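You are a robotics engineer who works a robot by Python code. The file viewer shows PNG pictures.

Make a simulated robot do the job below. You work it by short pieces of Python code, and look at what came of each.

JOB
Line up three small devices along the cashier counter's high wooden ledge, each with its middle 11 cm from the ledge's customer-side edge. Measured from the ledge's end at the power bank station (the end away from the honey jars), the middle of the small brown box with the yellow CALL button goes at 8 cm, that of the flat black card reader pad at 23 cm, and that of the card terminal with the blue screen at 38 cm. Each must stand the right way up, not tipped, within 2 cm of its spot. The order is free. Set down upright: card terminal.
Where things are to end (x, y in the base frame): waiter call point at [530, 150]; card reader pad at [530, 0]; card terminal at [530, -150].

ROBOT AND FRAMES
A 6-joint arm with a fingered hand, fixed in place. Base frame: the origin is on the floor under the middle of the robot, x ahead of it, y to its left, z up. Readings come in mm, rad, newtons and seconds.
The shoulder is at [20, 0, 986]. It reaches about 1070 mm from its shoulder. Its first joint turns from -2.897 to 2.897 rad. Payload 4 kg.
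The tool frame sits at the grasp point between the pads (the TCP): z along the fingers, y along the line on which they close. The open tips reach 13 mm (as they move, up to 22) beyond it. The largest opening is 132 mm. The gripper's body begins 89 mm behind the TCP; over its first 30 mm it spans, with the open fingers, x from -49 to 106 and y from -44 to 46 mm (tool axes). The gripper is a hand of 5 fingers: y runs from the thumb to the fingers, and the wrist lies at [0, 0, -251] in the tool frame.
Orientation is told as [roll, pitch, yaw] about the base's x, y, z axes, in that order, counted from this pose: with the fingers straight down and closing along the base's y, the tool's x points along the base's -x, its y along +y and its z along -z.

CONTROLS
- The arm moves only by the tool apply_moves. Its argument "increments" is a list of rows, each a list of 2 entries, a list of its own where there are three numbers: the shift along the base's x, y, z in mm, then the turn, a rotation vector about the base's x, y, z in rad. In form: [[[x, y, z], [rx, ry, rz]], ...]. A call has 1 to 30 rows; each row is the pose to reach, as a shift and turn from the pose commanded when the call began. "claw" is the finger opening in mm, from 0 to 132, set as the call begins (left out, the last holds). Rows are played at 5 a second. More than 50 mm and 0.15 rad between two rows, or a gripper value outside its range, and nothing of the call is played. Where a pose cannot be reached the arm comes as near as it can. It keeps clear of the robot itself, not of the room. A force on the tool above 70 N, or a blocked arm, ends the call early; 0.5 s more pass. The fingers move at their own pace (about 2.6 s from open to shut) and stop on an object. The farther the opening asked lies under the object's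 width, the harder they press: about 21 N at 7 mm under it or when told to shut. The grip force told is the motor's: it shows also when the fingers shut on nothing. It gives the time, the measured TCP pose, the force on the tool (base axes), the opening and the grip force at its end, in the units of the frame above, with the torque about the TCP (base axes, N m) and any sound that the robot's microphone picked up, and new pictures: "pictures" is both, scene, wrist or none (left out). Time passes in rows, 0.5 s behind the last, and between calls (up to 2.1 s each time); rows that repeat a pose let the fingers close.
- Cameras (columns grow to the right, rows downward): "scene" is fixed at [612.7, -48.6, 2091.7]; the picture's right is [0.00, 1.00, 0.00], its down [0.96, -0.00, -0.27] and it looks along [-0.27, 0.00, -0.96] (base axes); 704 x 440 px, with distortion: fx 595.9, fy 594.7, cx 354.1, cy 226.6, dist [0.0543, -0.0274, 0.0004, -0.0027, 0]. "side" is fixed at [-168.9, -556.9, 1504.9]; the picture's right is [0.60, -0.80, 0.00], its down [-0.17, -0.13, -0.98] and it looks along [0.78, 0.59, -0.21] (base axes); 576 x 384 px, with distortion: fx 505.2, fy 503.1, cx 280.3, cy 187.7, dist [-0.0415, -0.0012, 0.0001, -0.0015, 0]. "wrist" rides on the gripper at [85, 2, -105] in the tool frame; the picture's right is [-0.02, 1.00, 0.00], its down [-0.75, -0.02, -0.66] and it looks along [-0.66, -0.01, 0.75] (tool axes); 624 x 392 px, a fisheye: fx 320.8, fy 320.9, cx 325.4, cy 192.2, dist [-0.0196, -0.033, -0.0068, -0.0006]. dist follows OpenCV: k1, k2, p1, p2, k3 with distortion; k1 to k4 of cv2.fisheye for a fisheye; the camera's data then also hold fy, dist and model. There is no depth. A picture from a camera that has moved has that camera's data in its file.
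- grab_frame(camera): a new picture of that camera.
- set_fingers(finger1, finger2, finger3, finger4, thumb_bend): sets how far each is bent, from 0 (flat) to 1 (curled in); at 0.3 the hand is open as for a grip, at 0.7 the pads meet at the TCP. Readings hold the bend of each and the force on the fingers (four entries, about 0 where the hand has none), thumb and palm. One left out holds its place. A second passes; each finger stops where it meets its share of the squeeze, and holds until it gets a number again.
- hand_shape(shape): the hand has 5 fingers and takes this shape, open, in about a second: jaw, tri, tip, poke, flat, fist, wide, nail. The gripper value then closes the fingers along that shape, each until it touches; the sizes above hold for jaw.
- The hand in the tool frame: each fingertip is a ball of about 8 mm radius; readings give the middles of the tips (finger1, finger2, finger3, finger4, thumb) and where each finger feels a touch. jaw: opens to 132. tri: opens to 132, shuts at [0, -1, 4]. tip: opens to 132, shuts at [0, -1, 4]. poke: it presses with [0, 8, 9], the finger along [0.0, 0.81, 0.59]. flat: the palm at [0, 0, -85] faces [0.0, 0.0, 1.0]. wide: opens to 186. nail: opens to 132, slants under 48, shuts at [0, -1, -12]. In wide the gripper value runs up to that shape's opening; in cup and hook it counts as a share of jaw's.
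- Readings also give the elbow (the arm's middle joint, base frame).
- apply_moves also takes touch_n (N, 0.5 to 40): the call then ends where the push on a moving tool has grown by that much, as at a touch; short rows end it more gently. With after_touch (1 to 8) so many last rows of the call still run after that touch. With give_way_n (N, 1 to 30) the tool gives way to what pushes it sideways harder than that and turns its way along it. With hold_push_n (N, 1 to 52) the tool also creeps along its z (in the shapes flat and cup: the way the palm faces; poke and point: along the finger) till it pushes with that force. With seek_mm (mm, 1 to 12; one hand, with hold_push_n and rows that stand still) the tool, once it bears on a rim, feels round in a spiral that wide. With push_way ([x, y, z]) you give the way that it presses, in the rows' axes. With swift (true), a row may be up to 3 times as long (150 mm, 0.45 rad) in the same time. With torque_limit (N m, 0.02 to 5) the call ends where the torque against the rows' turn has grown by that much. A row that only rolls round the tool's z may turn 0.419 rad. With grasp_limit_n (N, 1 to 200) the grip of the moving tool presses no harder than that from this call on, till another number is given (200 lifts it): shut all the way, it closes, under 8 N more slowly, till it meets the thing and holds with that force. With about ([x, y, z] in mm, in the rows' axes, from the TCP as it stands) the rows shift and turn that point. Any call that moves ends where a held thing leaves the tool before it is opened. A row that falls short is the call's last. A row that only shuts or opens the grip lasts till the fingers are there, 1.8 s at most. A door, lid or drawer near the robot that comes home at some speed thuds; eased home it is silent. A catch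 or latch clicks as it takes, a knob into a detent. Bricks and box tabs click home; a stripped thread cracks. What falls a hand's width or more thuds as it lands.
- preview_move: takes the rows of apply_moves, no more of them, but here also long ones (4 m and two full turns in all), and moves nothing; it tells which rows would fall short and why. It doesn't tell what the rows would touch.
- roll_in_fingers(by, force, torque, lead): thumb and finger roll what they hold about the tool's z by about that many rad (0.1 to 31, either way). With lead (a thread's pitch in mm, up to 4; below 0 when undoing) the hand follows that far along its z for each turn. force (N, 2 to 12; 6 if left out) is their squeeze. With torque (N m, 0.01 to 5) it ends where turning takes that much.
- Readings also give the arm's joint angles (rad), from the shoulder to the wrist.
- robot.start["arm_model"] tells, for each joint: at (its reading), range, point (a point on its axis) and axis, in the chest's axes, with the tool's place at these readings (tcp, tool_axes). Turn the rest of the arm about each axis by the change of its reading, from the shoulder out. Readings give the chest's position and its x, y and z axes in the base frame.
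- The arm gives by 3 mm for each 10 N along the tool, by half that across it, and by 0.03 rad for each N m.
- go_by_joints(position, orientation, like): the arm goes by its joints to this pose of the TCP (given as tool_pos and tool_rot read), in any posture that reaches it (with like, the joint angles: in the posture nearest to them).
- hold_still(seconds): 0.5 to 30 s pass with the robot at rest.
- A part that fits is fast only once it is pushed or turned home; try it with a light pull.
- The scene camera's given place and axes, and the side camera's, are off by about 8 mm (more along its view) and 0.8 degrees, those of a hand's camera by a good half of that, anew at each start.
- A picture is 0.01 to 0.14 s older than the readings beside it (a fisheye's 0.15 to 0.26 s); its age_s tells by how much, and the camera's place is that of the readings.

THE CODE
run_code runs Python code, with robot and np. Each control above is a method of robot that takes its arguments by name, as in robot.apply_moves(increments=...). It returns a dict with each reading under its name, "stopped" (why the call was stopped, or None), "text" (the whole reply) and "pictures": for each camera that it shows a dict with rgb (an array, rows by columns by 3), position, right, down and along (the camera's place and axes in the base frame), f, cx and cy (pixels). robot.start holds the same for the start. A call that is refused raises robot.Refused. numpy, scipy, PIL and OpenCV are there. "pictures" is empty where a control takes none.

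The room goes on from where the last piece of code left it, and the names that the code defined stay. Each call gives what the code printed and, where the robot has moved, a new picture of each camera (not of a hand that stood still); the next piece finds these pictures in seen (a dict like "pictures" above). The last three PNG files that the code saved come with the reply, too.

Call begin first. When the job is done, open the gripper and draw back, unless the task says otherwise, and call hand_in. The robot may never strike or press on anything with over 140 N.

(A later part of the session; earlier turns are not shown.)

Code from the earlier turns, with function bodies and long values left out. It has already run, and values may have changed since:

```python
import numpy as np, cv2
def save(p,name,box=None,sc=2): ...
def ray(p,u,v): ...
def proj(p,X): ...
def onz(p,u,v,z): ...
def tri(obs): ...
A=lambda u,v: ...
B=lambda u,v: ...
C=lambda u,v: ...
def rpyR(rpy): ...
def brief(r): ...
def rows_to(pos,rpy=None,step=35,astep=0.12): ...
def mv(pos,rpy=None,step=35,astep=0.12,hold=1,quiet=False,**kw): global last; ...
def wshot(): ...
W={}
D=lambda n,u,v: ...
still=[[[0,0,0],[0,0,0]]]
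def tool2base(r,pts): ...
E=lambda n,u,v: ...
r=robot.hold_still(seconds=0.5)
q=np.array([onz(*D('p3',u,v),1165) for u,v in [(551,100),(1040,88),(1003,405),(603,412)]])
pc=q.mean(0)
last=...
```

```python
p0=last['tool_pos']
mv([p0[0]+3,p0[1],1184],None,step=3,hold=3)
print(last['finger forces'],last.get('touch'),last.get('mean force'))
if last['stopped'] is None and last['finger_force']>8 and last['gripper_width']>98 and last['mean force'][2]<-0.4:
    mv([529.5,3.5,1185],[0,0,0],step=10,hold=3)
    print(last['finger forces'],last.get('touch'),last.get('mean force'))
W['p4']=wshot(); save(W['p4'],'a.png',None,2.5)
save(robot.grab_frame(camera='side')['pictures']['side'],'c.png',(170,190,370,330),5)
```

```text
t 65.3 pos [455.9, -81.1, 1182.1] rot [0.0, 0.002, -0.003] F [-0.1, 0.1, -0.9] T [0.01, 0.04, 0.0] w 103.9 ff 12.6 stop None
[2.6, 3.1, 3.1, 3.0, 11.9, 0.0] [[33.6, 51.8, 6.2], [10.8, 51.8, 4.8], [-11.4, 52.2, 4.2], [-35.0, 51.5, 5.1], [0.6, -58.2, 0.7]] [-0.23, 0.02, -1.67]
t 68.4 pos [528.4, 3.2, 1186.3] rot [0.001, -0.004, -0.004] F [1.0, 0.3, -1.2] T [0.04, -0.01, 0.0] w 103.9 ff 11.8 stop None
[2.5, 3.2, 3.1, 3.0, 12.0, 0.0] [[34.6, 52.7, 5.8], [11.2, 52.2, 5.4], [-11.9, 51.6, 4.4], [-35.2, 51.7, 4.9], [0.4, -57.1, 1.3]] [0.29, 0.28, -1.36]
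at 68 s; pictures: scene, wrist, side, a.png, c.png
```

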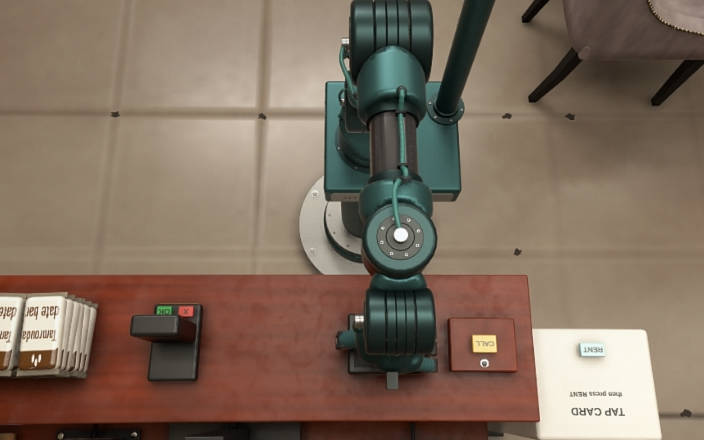

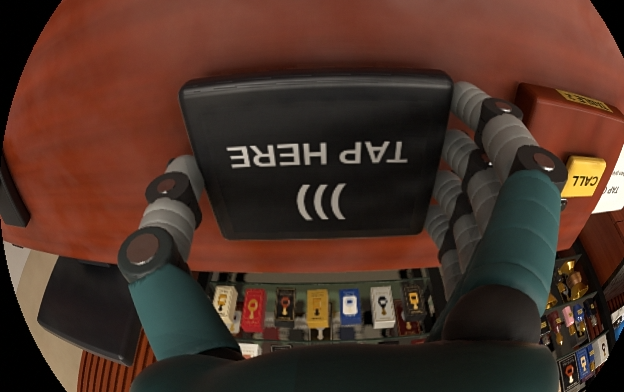

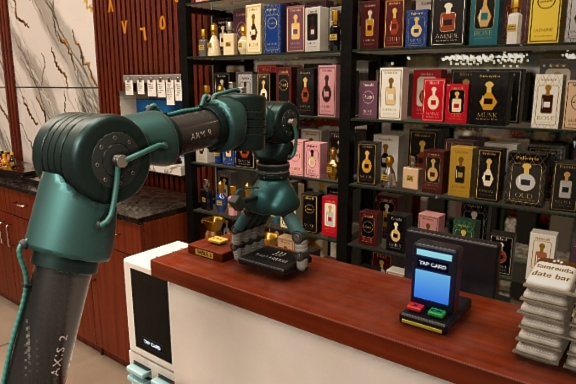

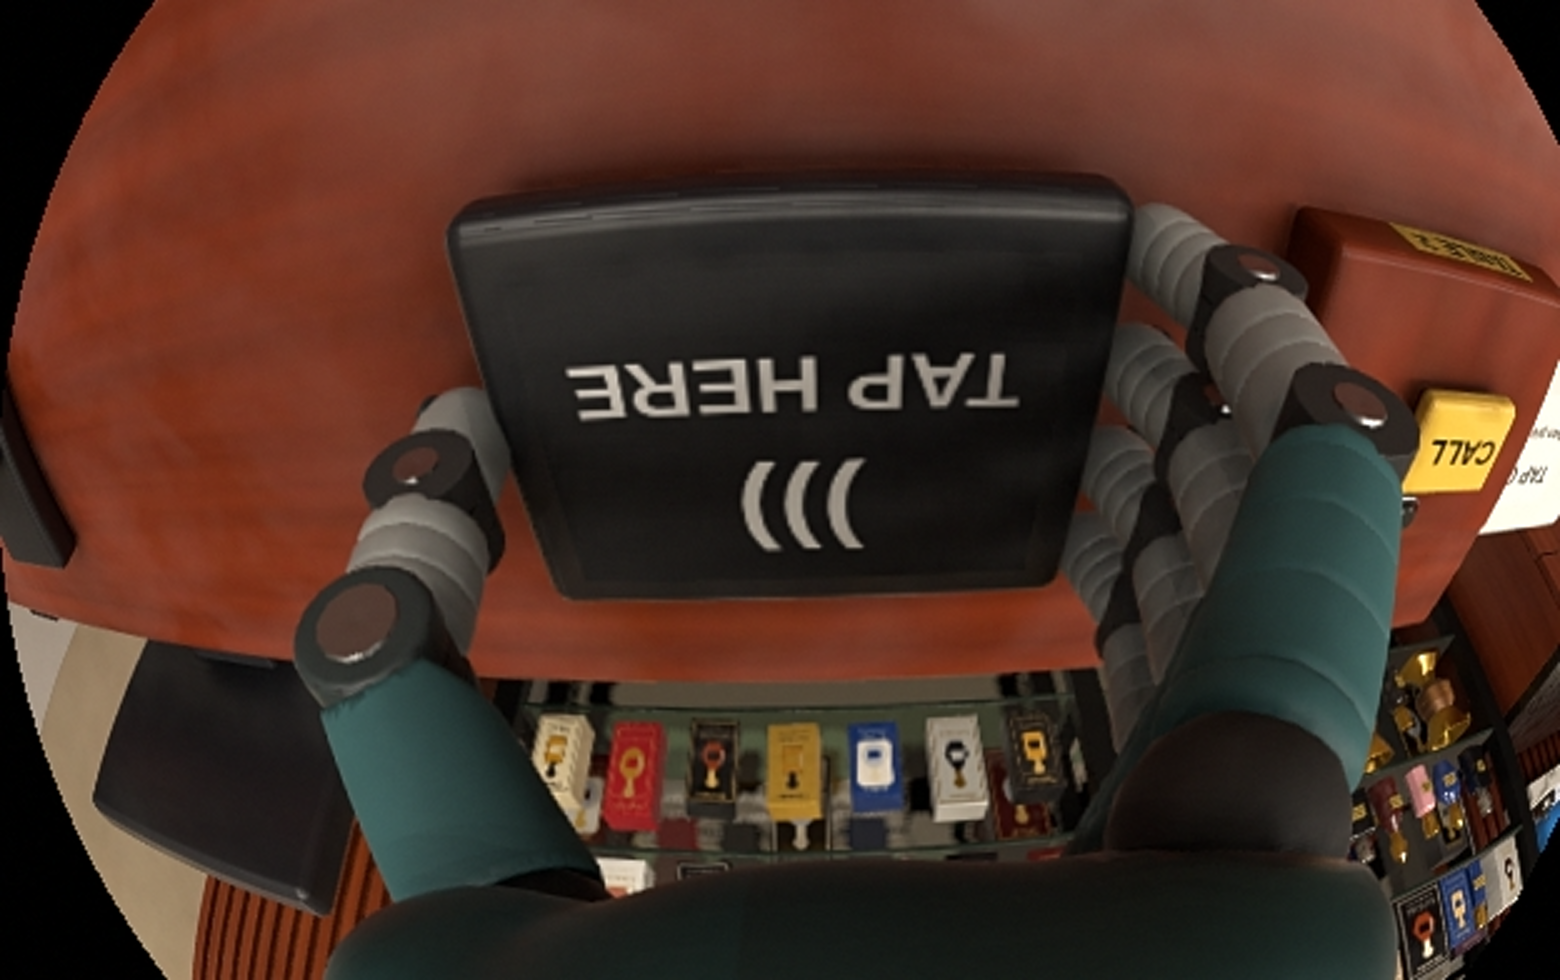

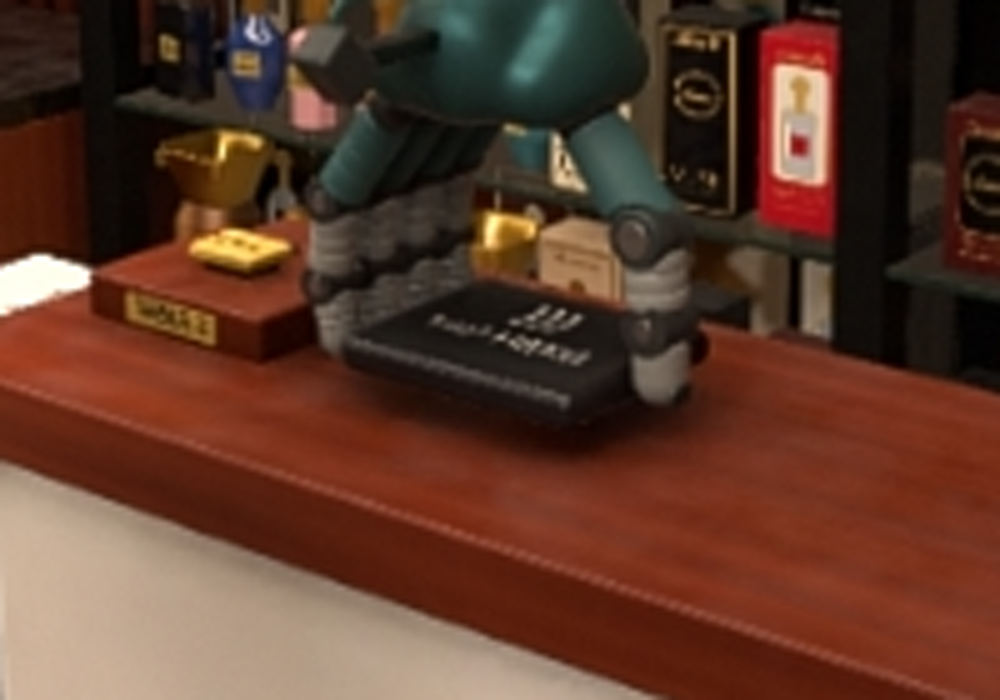

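```python
mv([529.5,3.5,1170],[0,0,0],step=1.5,hold=0,touch_n=3)
r=robot.hold_still(seconds=0.5); last=r; brief(r)
if r['tool_pos'][2]<1176.5:
    last=robot.apply_moves(increments=still*6,claw=126); brief(last)
    p0=last['tool_pos']
    mv([p0[0],p0[1],1250],None,step=12,hold=2)
    W['p5']=wshot()
    mv([400,-100,1290],[0,0,0],hold=0)
    mv([410,-316,1300],[0,0,0],hold=2)
    W['t2']=wshot()
    save(W['p5'],'a.png',None,2.5);save(W['t2'],'b.png',None,2.5)
    for tgt in [[515,-316,1255],[515,-316,1280],[515,-316,1300],[515,-316,1320],[515,-150,1280],[515,-150,1300],[515,-150,1320]]:
        print(tgt,robot.preview_move(increments=[rows_to(tgt,[0,0,0])[-1]])['text'].split('\n')[0])
```

```text
t 70.9 pos [529.0, 3.6, 1172.9] rot [0.002, 0.007, 0.006] F [-0.6, -0.7, 0.0] T [0.07, -0.02, 0.01] w 103.9 ff 12.0 stop stopped in row 10: the force on the tool changed by as much as was asked; the commanded pose now lies on the row's line, as far along as the tool got
t 71.4 pos [529.0, 3.6, 1172.9] rot [0.002, 0.007, 0.006] F [-0.6, -0.7, 0.7] T [0.08, -0.01, 0.01] w 103.9 ff 11.4 stop None
t 73.7 pos [529.1, 3.8, 1172.9] rot [0.0, 0.007, 0.006] F [-0.1, -0.6, 0.3] T [-0.01, 0.04, 0.01] w 126.3 ff 0.1 stop None
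t 75.6 pos [528.8, 4.8, 1250.4] rot [0.0, 0.007, 0.006] F [0.7, -0.2, 0.2] T [0.02, -0.02, 0.01] w 126.3 ff 0.2 stop None
t 77.1 pos [400.1, -100.9, 1290.7] rot [0.001, -0.006, -0.002] F [-0.4, 0.1, 0.1] T [-0.03, 0.03, -0.03] w 126.3 ff 0.0 stop None
t 79.2 pos [410.5, -317.0, 1300.6] rot [0.001, -0.004, -0.002] F [0.3, -0.2, 0.3] T [0.01, -0.02, 0.0] w 126.3 ff 0.1 stop None
[515, -316, 1255] every row is in reach
[515, -316, 1280] every row is in reach
[515, -316, 1300] would fall short: row 1 (row 1: joint 5 at its end (1 is at the shoulder); short by 24.0 mm and 0.0 rad; no clear posture reaches the last pose from here; it does with the tool turned by [-0.367, -0.367, 0.0] rad about the base axes)
[515, -316, 1320] would fall short: row 1 (row 1: joint 5 at its end (1 is at the shoulder); short by 46.0 mm and 0.0 rad; no clear posture reaches the last pose from here; it does with the tool turned by [0.0, -0.524, 0.0] rad about the base axes)
[515, -150, 1280] every row is in reach
[515, -150, 1300] every row is in reach
[515, -150, 1320] every row is in reach
at 79 s; pictures: scene, wrist, side, a.png, b.png
```

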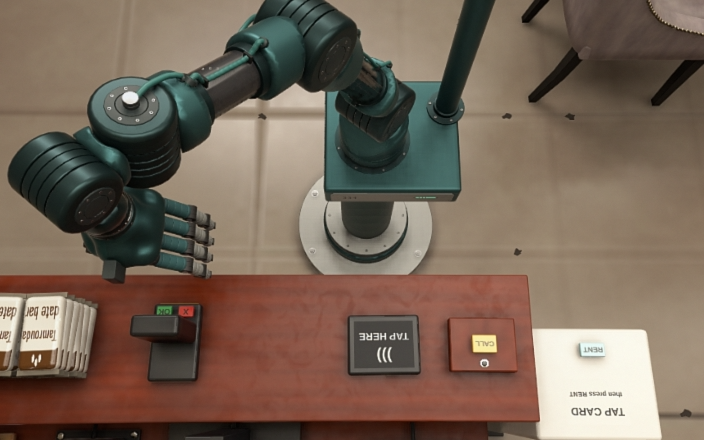

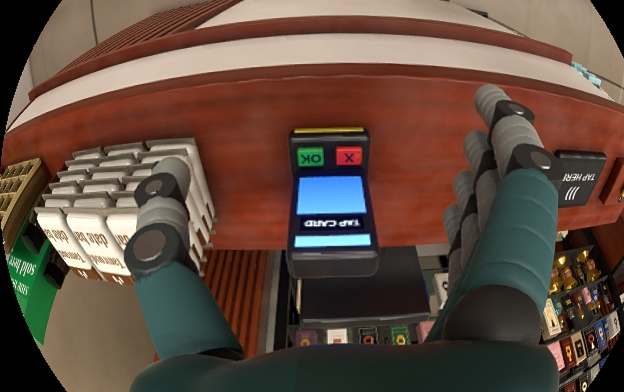

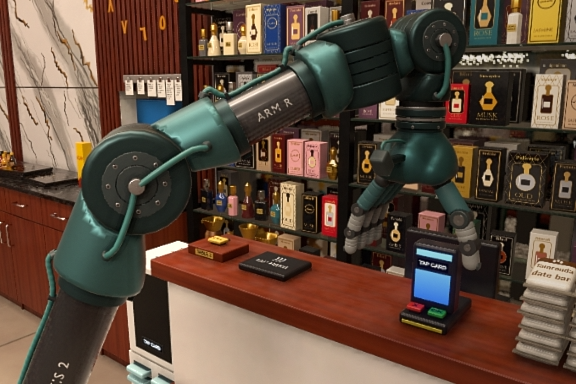

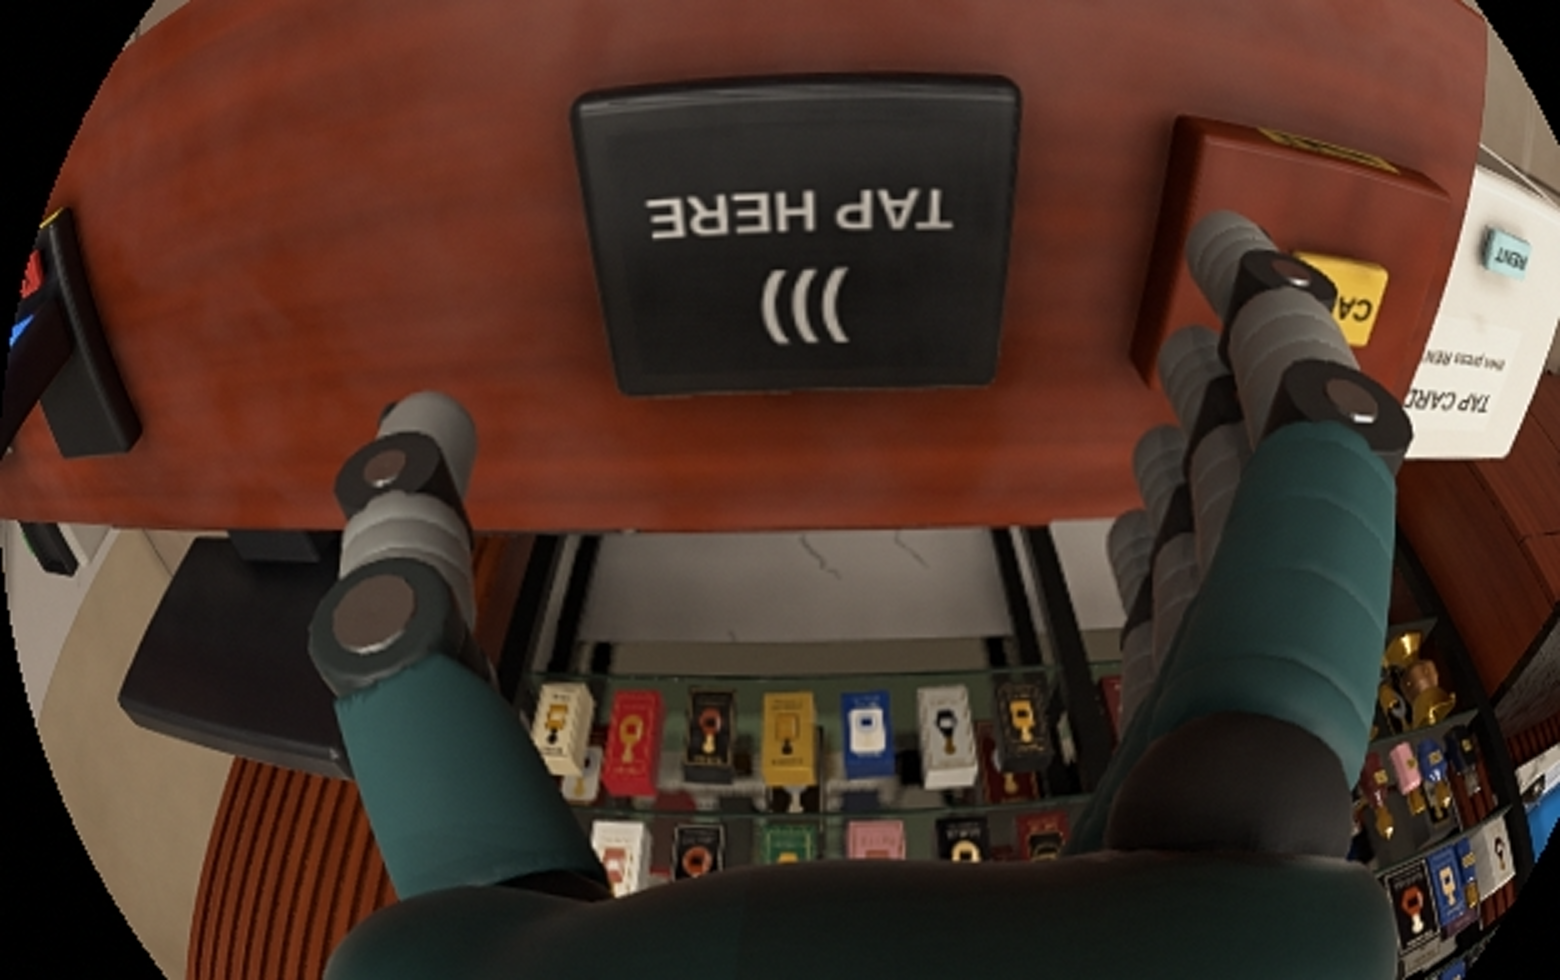

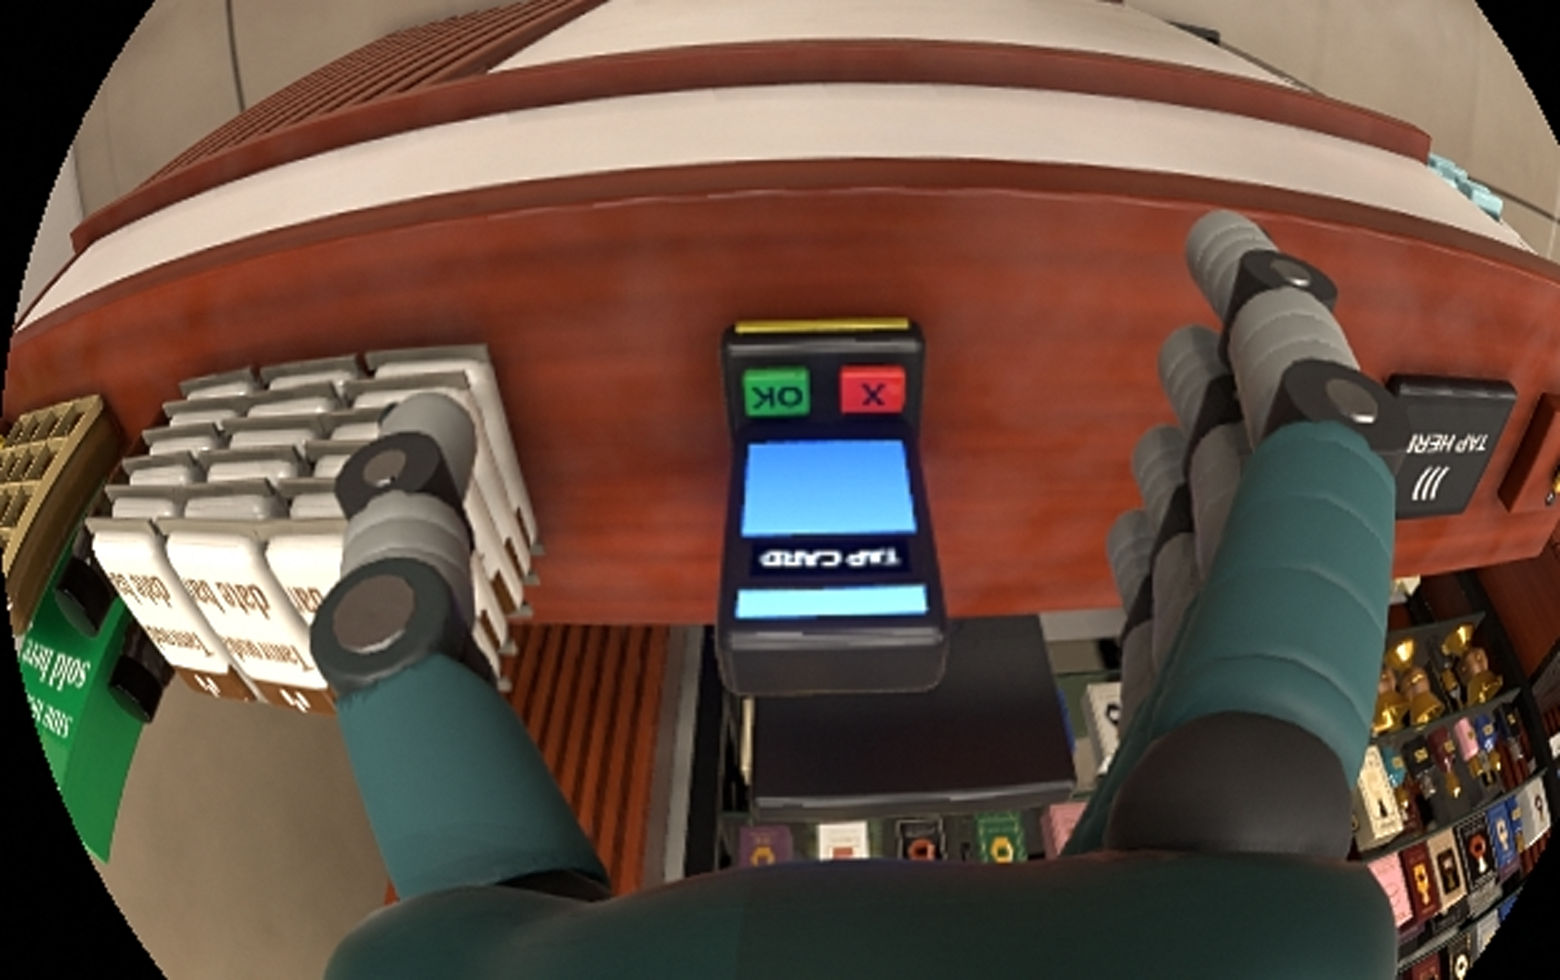

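```python
q=np.array([onz(*D('p5',u,v),1165) for u,v in [(569,103),(1022,90),(993,385),(617,395)]]);print('pad',q.round(1),q.mean(0))
print('X',tri([D('t2',872,395),D('t1',874,430),D('p1',287,525),D('p2',179,364),D('p3',152,438)]))
print('cyan top +y',tri([D('t2',927,614),D('t1',920,627),D('p2',101,569),D('p3',85,657)]))
print('cyan top -y',tri([D('t2',736,617),D('t1',756,630),D('p2',42,556),D('p3',31,635)]))
print('top far +y',tri([D('t2',938,686),D('p3',131,730),D('p2',138,647)]))
print('base far +y top',tri([D('p5',127,452),D('p3',304,608),D('p2',322,545)]))
print('tower edges',[onz(*D('t2',u,v),1272).round(1) for u,v in [(718,645),(947,641),(728,692),(940,686)]])
print('bars',tri([D('t2',488,345),D('t1',526,381)]),tri([D('t2',512,686),D('t1',548,690)]))
print('scene tower',[onz(*A(u,v),1268).round(1) for u,v in [(325,238),(448,238),(325,293),(445,293)]])
print('scene base',[onz(*A(u,v),1163).round(1) for u,v in [(386,210),(505,210),(370,404),(493,404)]])
print('scene X',onz(*A(465,229),1177).round(1))
last=robot.hand_shape(shape='tri'); print(last['fingertips'],last['gripper_width'])
last=robot.apply_moves(increments=still*8,claw=65); print(last['fingertips'],last['gripper_width'])
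last=robot.apply_moves(increments=still*6,claw=105); print(last['fingertips'],last['gripper_width'])
```

```text
pad [[ 486.4  -55.5 1165. ]
 [ 485.6   53.8 1165. ]
 [ 572.5   54.5 1165. ]
 [ 574.4  -55.2 1165. ]] [ 5.29713561e+02 -5.93243029e-01  1.16500000e+03]
X (array([ 481.4, -299.1, 1185.9]), [0.8, 1.0, 2.4, 1.3, 3.0])
cyan top +y (array([ 497. , -288.2, 1267.7]), [1.2, 0.7, 2.5, 2.5])
cyan top -y (array([ 497.3, -340.4, 1267.1]), [1.0, 0.4, 2.3, 2.7])
top far +y (array([ 523.2, -283.3, 1274.3]), [1.5, 1.4, 1.5])
base far +y top (array([ 581.2, -283.6, 1173.1]), [0.2, 1.9, 1.9])
tower edges [array([ 502. , -345.6, 1272. ]), array([ 501.8, -282.8, 1272. ]), array([ 525.3, -345.3, 1272. ]), array([ 524. , -282.6, 1272. ])]
bars (array([ 471.9, -442.7, 1157.3]), [0.0, 0.0]) (array([ 578.2, -440.3, 1238. ]), [0.5, 0.5])
scene tower [array([ 509. , -354.2, 1268. ]), array([ 509.5, -287.9, 1268. ]), array([ 538.6, -351.2, 1268. ]), array([ 539.2, -287.1, 1268. ])]
scene base [array([ 478.8, -357.8, 1163. ]), array([ 479.3, -284.8, 1163. ]), array([ 594.8, -356.3, 1163. ]), array([ 595.5, -283.5, 1163. ])]
scene X [ 492.7 -304.5 1177. ]
[[34.7, 101.1, -10.3], [11.9, 73.5, 6.0], [-12.7, 74.0, 5.1], [-35.1, 98.8, -8.4], [0.9, -76.5, 3.3]] 132.1
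[[35.0, 100.5, -11.1], [11.9, 40.0, 5.3], [-11.4, 40.0, 5.1], [-34.9, 101.1, -11.3], [-0.4, -43.5, 2.2]] 65.6
[[35.0, 100.5, -11.1], [12.2, 58.9, 5.7], [-11.9, 59.5, 5.2], [-34.9, 101.1, -11.3], [0.8, -62.0, 3.4]] 104.9
at 86 s; pictures: scene, wrist, side
```

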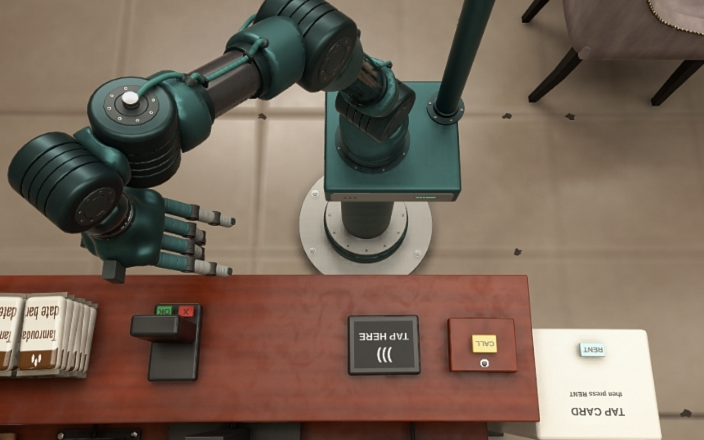

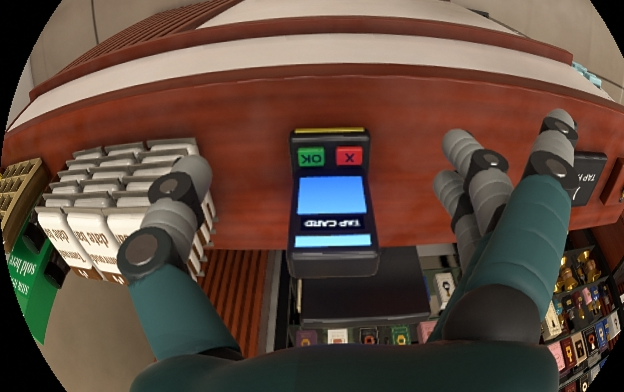

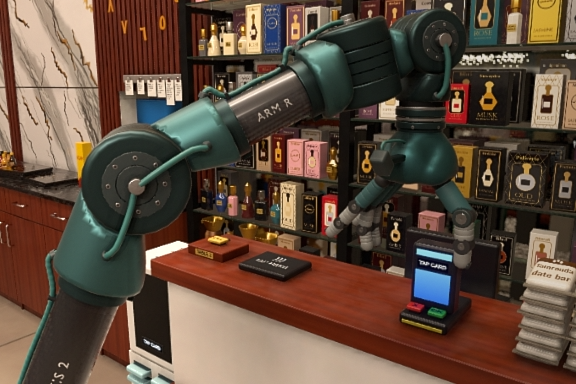

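```python
mv([445,-313,1262],[0,0,0],hold=2)
p=wshot(); W['t3']=p
# check that the green OK key is still where it was before going on
rgb=p['rgb'].astype(int); m=(rgb[...,1]>110)&(rgb[...,0]<90)&(rgb[...,2]<110)&(rgb[...,1]-rgb[...,2]>40); m[:, :240]=0; m[:,420:]=0; m[260:]=0
vv,uu=np.nonzero(m); ok=onz(p,np.median(uu),np.median(vv),1185); print('OK key',ok.round(1),len(uu))
if np.hypot(ok[0]-482,ok[1]+331)<7:
    mv([513,-313,1255],[0,0,0],step=5,hold=1,touch_n=3)
    if last['stopped'] is None: mv([513,-313,1245],[0,0,0],step=4,hold=2,touch_n=3)
W['t4']=wshot(); save(W['t4'],'a.png',None,2.5)
save(robot.grab_frame(camera='side')['pictures']['side'],'c.png',(340,180,576,350),5)
```

```text
t 86.9 pos [446.7, -312.2, 1259.5] rot [0.0, 0.001, 0.005] F [0.1, 0.1, -0.4] T [0.0, 0.02, -0.05] w 104.9 ff 0.1 stop None
OK key [ 474.  -331.5 1185. ] 293
at 87 s; pictures: scene, wrist, side, a.png, c.png
```

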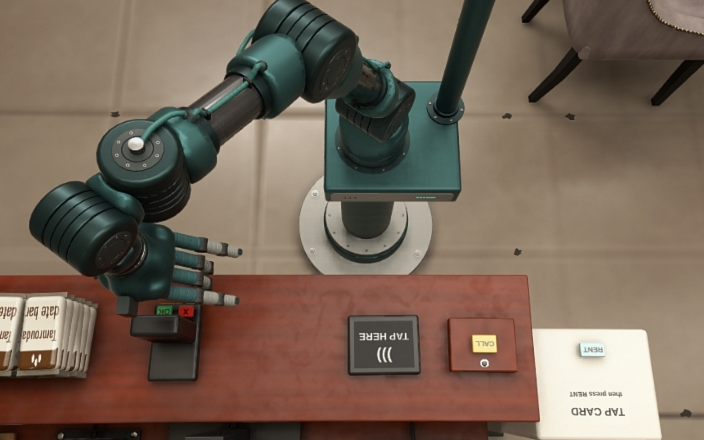

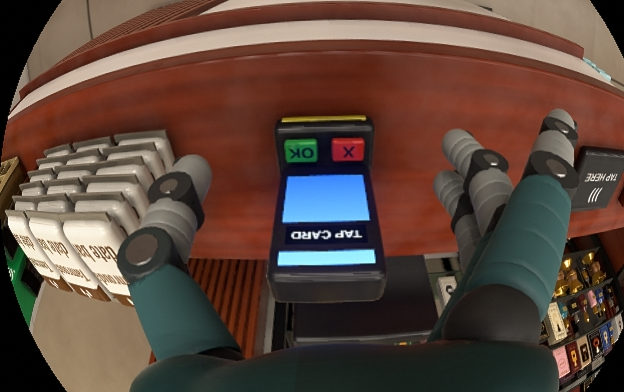

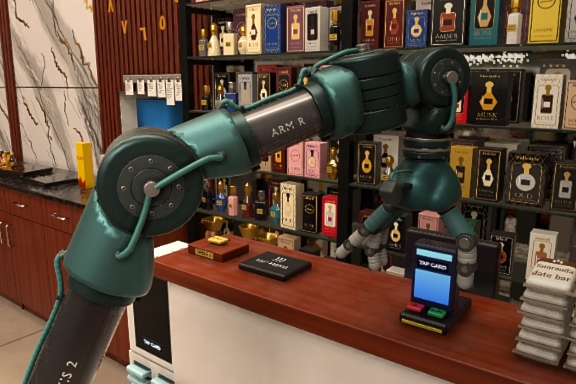

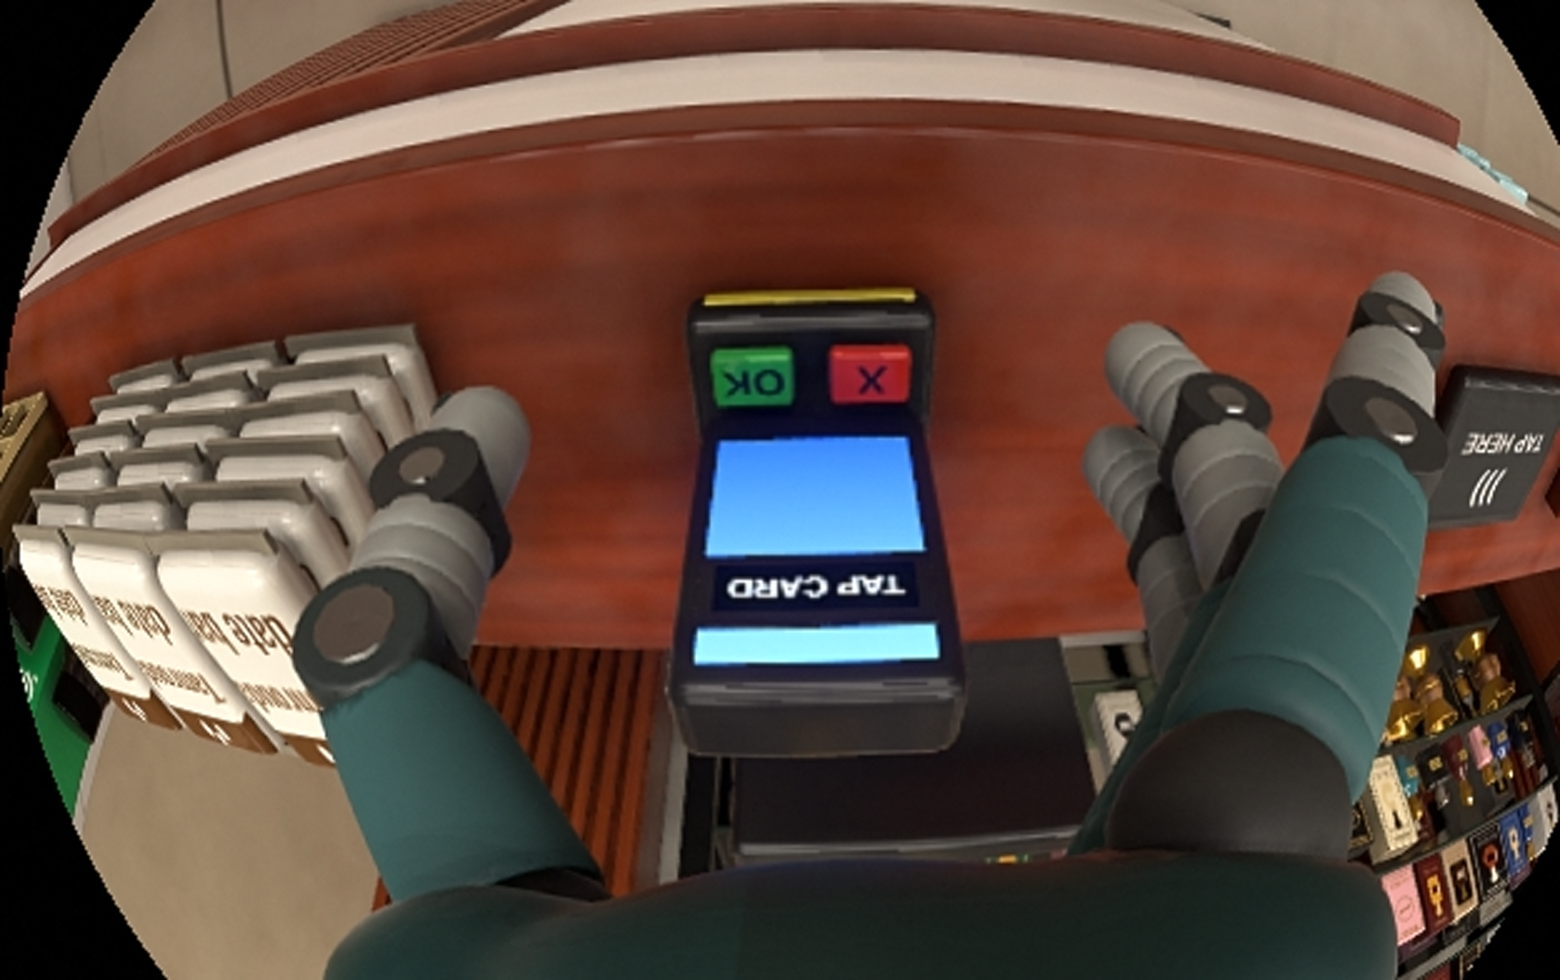

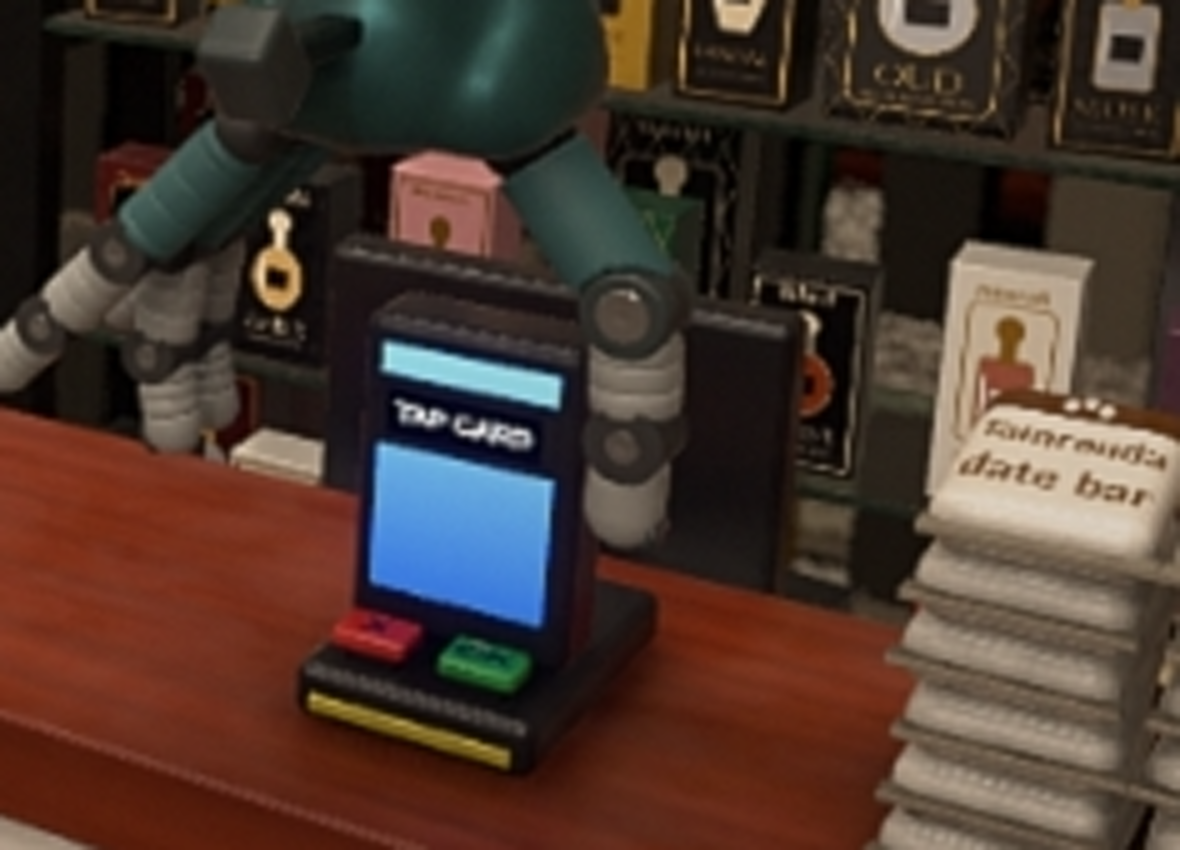

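```python
print('OK',onz(*D('t4',753,382),1185).round(1),'X',onz(*D('t4',872,380),1185).round(1))
print('cyan +y',tri([D('t4',939,657),D('t2',927,614),D('t1',920,627),D('p2',101,569),D('p3',85,657)]))
print('tower edges',[onz(*D('t4',u,v),1273).round(1) for u,v in [(668,700),(966,696),(690,753),(950,748)]])
print('ledge edge',onz(*D('t4',820,129),1154).round(1))
mv([512.5,-313,1255],[0,0,0],step=5,hold=1,touch_n=3)
if last['stopped'] is None: mv([512.5,-313,1245],[0,0,0],step=4,hold=2,touch_n=3)
W['t5']=wshot(); save(W['t5'],'a.png',None,2.5)
save(robot.grab_frame(camera='side')['pictures']['side'],'c.png',(340,180,576,350),5)
```

```text
OK [ 480.1 -329.9 1185. ] X [ 479.9 -297.7 1185. ]
cyan +y (array([ 496.5, -287.9, 1267.3]), [2.4, 0.8, 0.3, 2.7, 2.8])
tower edges [array([ 499.9, -344.2, 1273. ]), array([ 499.2, -281.8, 1273. ]), array([ 522.6, -342.6, 1273. ]), array([ 521.1, -282.5, 1273. ])]
ledge edge [ 418.7 -310.9 1154. ]
t 90.3 pos [510.6, -312.3, 1255.5] rot [0.0, 0.003, -0.004] F [-0.7, 0.3, 0.1] T [-0.03, -0.03, -0.02] w 104.9 ff 0.1 stop None
t 91.4 pos [513.0, -314.0, 1247.4] rot [0.0, 0.001, -0.004] F [0.0, -0.1, -0.1] T [0.01, 0.01, 0.01] w 104.9 ff 0.0 stop None
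at 91 s; pictures: scene, wrist, side, a.png, c.png
```

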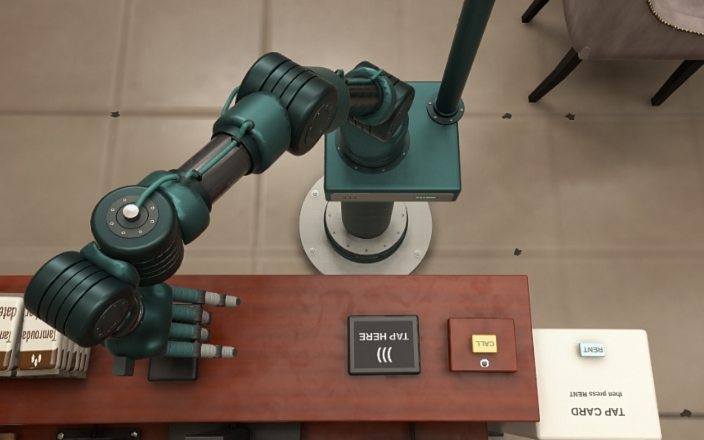

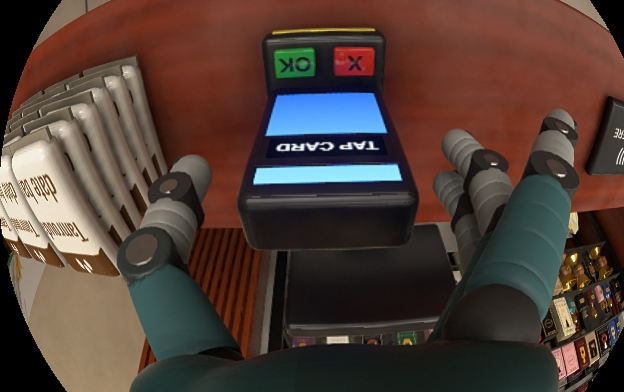

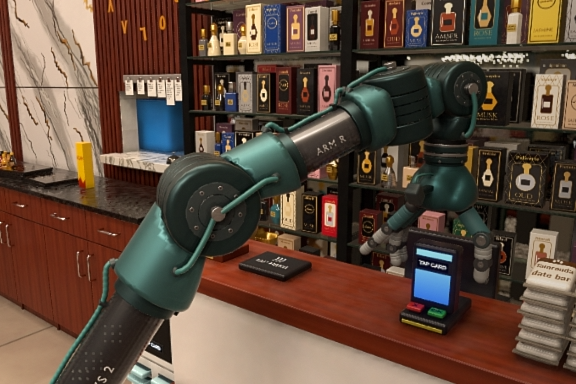

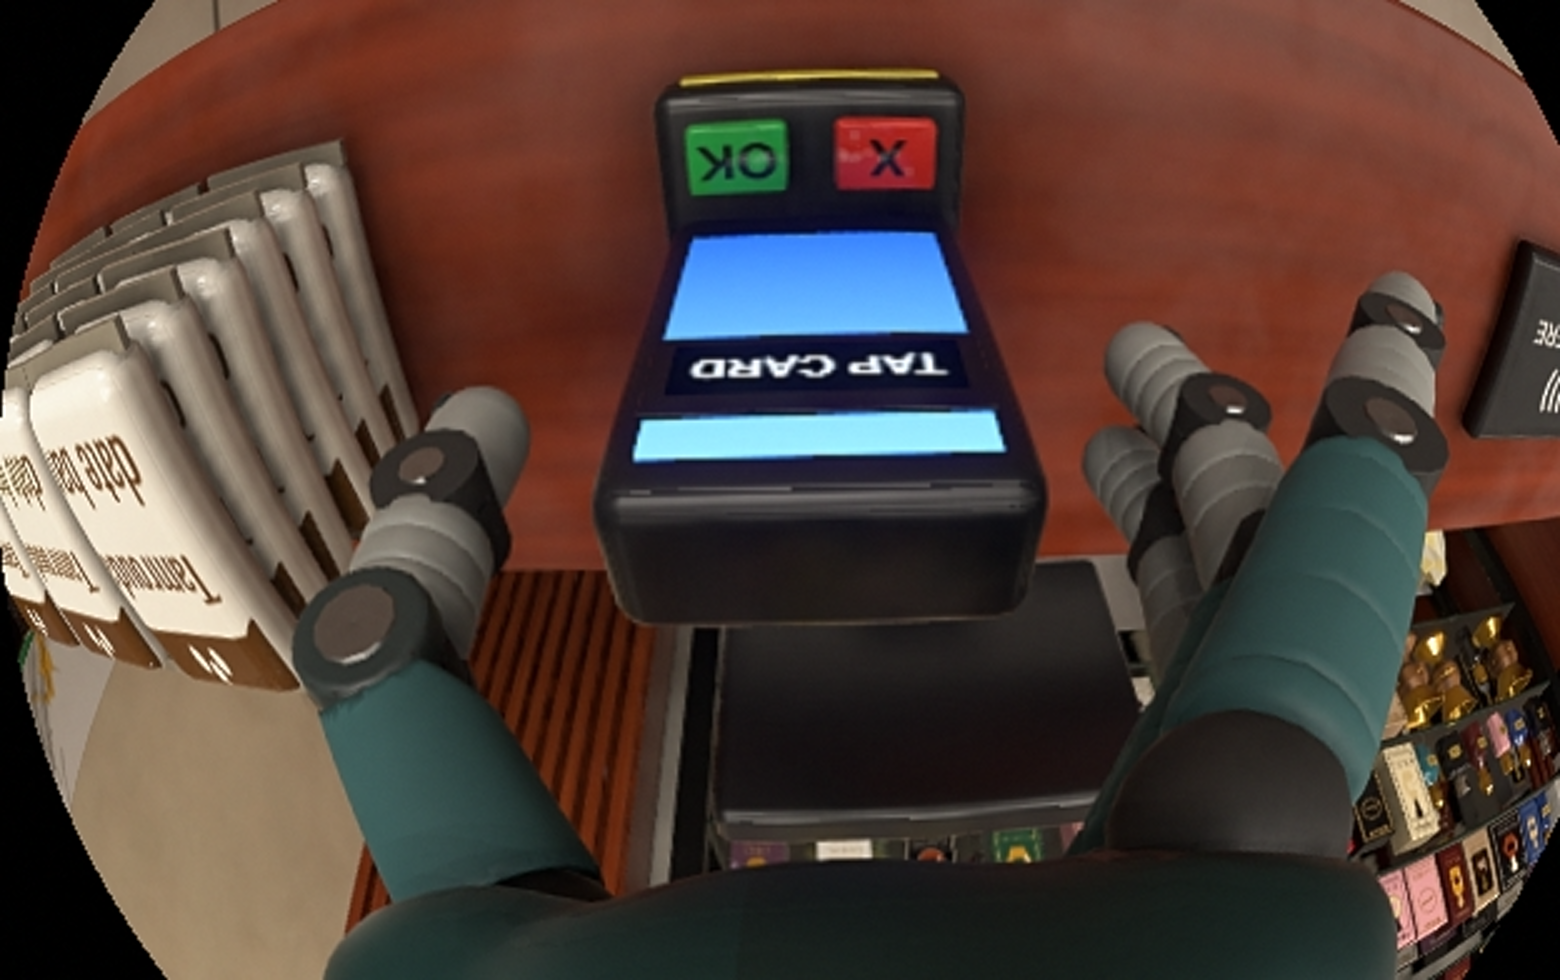

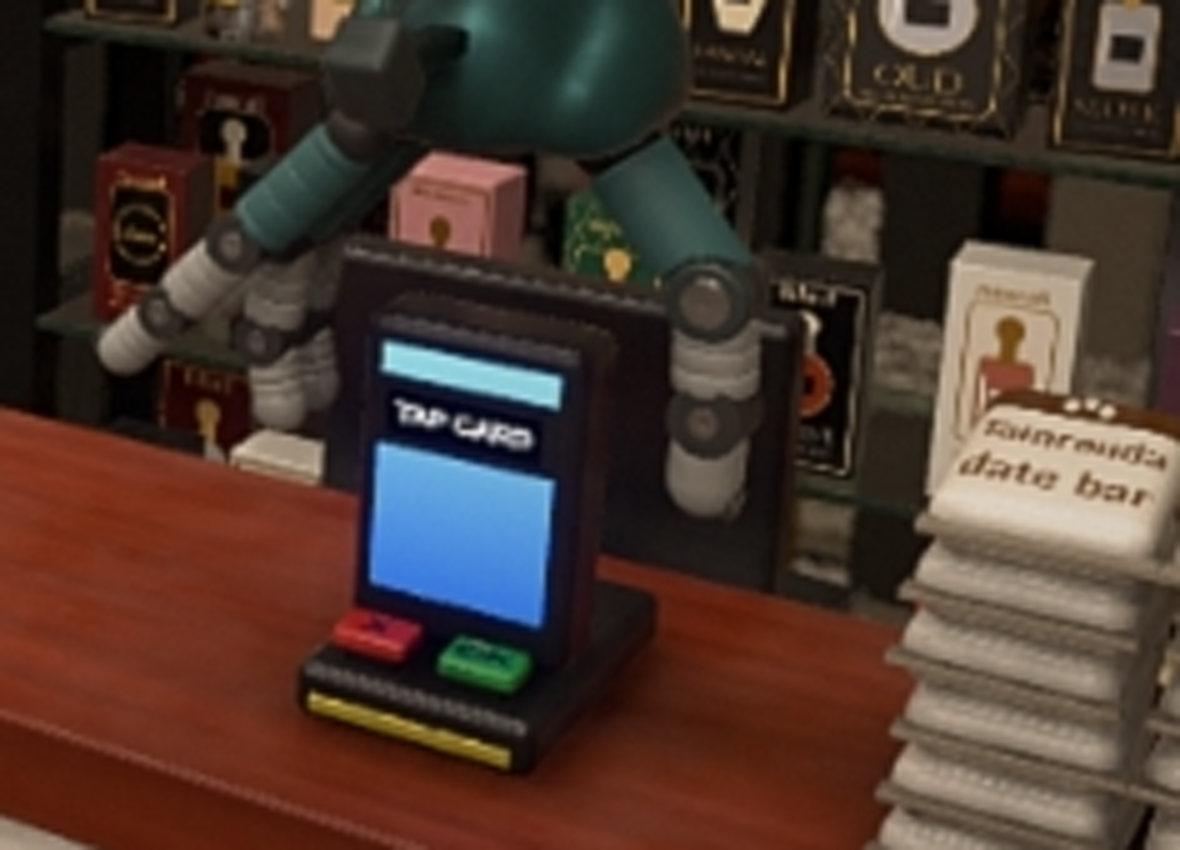

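```python
print('cyan +y',tri([D('t5',1005,451),D('t4',939,657),D('t2',927,614)]),'cyan -y',tri([D('t5',633,462),D('t4',694,665),D('t2',736,617)]))
print('tower edges',[onz(*D('t5',u,v),1273).round(1) for u,v in [(594,505),(1046,497),(630,622),(1015,610),(820,487),(820,625)]])
mv([511.3,-312,1245],[0,0,0],step=2,hold=2)
last=robot.apply_moves(increments=still*12,claw=45,grasp_limit_n=6)
print(last['text'])
W['t6']=wshot(); save(W['t6'],'a.png',None,2.5)
save(robot.grab_frame(camera='side')['pictures']['side'],'c.png',(340,180,576,350),5)
```

```text
cyan +y (array([ 496.9, -287.5, 1265.2]), [0.3, 0.9, 1.1]) cyan -y (array([ 497.9, -340. , 1265.2]), [0.2, 0.9, 0.7])
tower edges [array([ 498.8, -344.6, 1273. ]), array([ 498.7, -282.5, 1273. ]), array([ 524.3, -344.2, 1273. ]), array([ 522.7, -283.2, 1273. ]), array([ 496.1, -313.4, 1273. ]), array([ 525. , -313.9, 1273. ])]
t 92.3 pos [511.2, -312.3, 1244.5] rot [-0.002, 0.002, 0.006] F [-0.6, 0.1, -0.8] T [0.0, 0.0, -0.02] w 104.9 ff 0.1 stop None
time_s: 96.1
tool_pos: [511.2, -312.2, 1244.4]
tool_rot: [-0.002, 0.002, 0.006]
ft_force: [0.1, 0.7, 0.4]
mean force: [-0.09, 0.32, 0.04]
ft_torque: [0.03, -0.03, 0.0]
gripper_width: 62.1
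finger_force: 6.1
shape: tri
bend: [0.22, 0.54, 0.54, 0.27, 0.48]
finger forces: [0.1, 2.6, 2.5, 0.0, 4.9, 0.1]
fingertips: [[34.5, 81.8, 2.1], [11.9, 33.9, 5.2], [-12.4, 34.8, 5.5], [-34.2, 77.8, 4.0], [0.3, -46.1, 2.7]]
touch: [-, [11.1, 28.0, 4.8], [-12.0, 27.5, 5.7], -, [-0.3, -38.0, 2.8]]
joint angles: [0.565, 0.478, 0.0, 0.852, -0.003, 1.813, -2.14]
elbow: [227.8, -131.4, 1373.6]
joints allow a turn about the tool's z of: [5.061, -0.873]
chest position: [-1.1, 0.2, 985.8]
chest axes: [[1.0, 0.0, 0.0], [0.0, 1.0, 0.0], [0.0, 0.0, 1.0]]
at 96 s; pictures: scene, wrist, side, a.png, c.png
```

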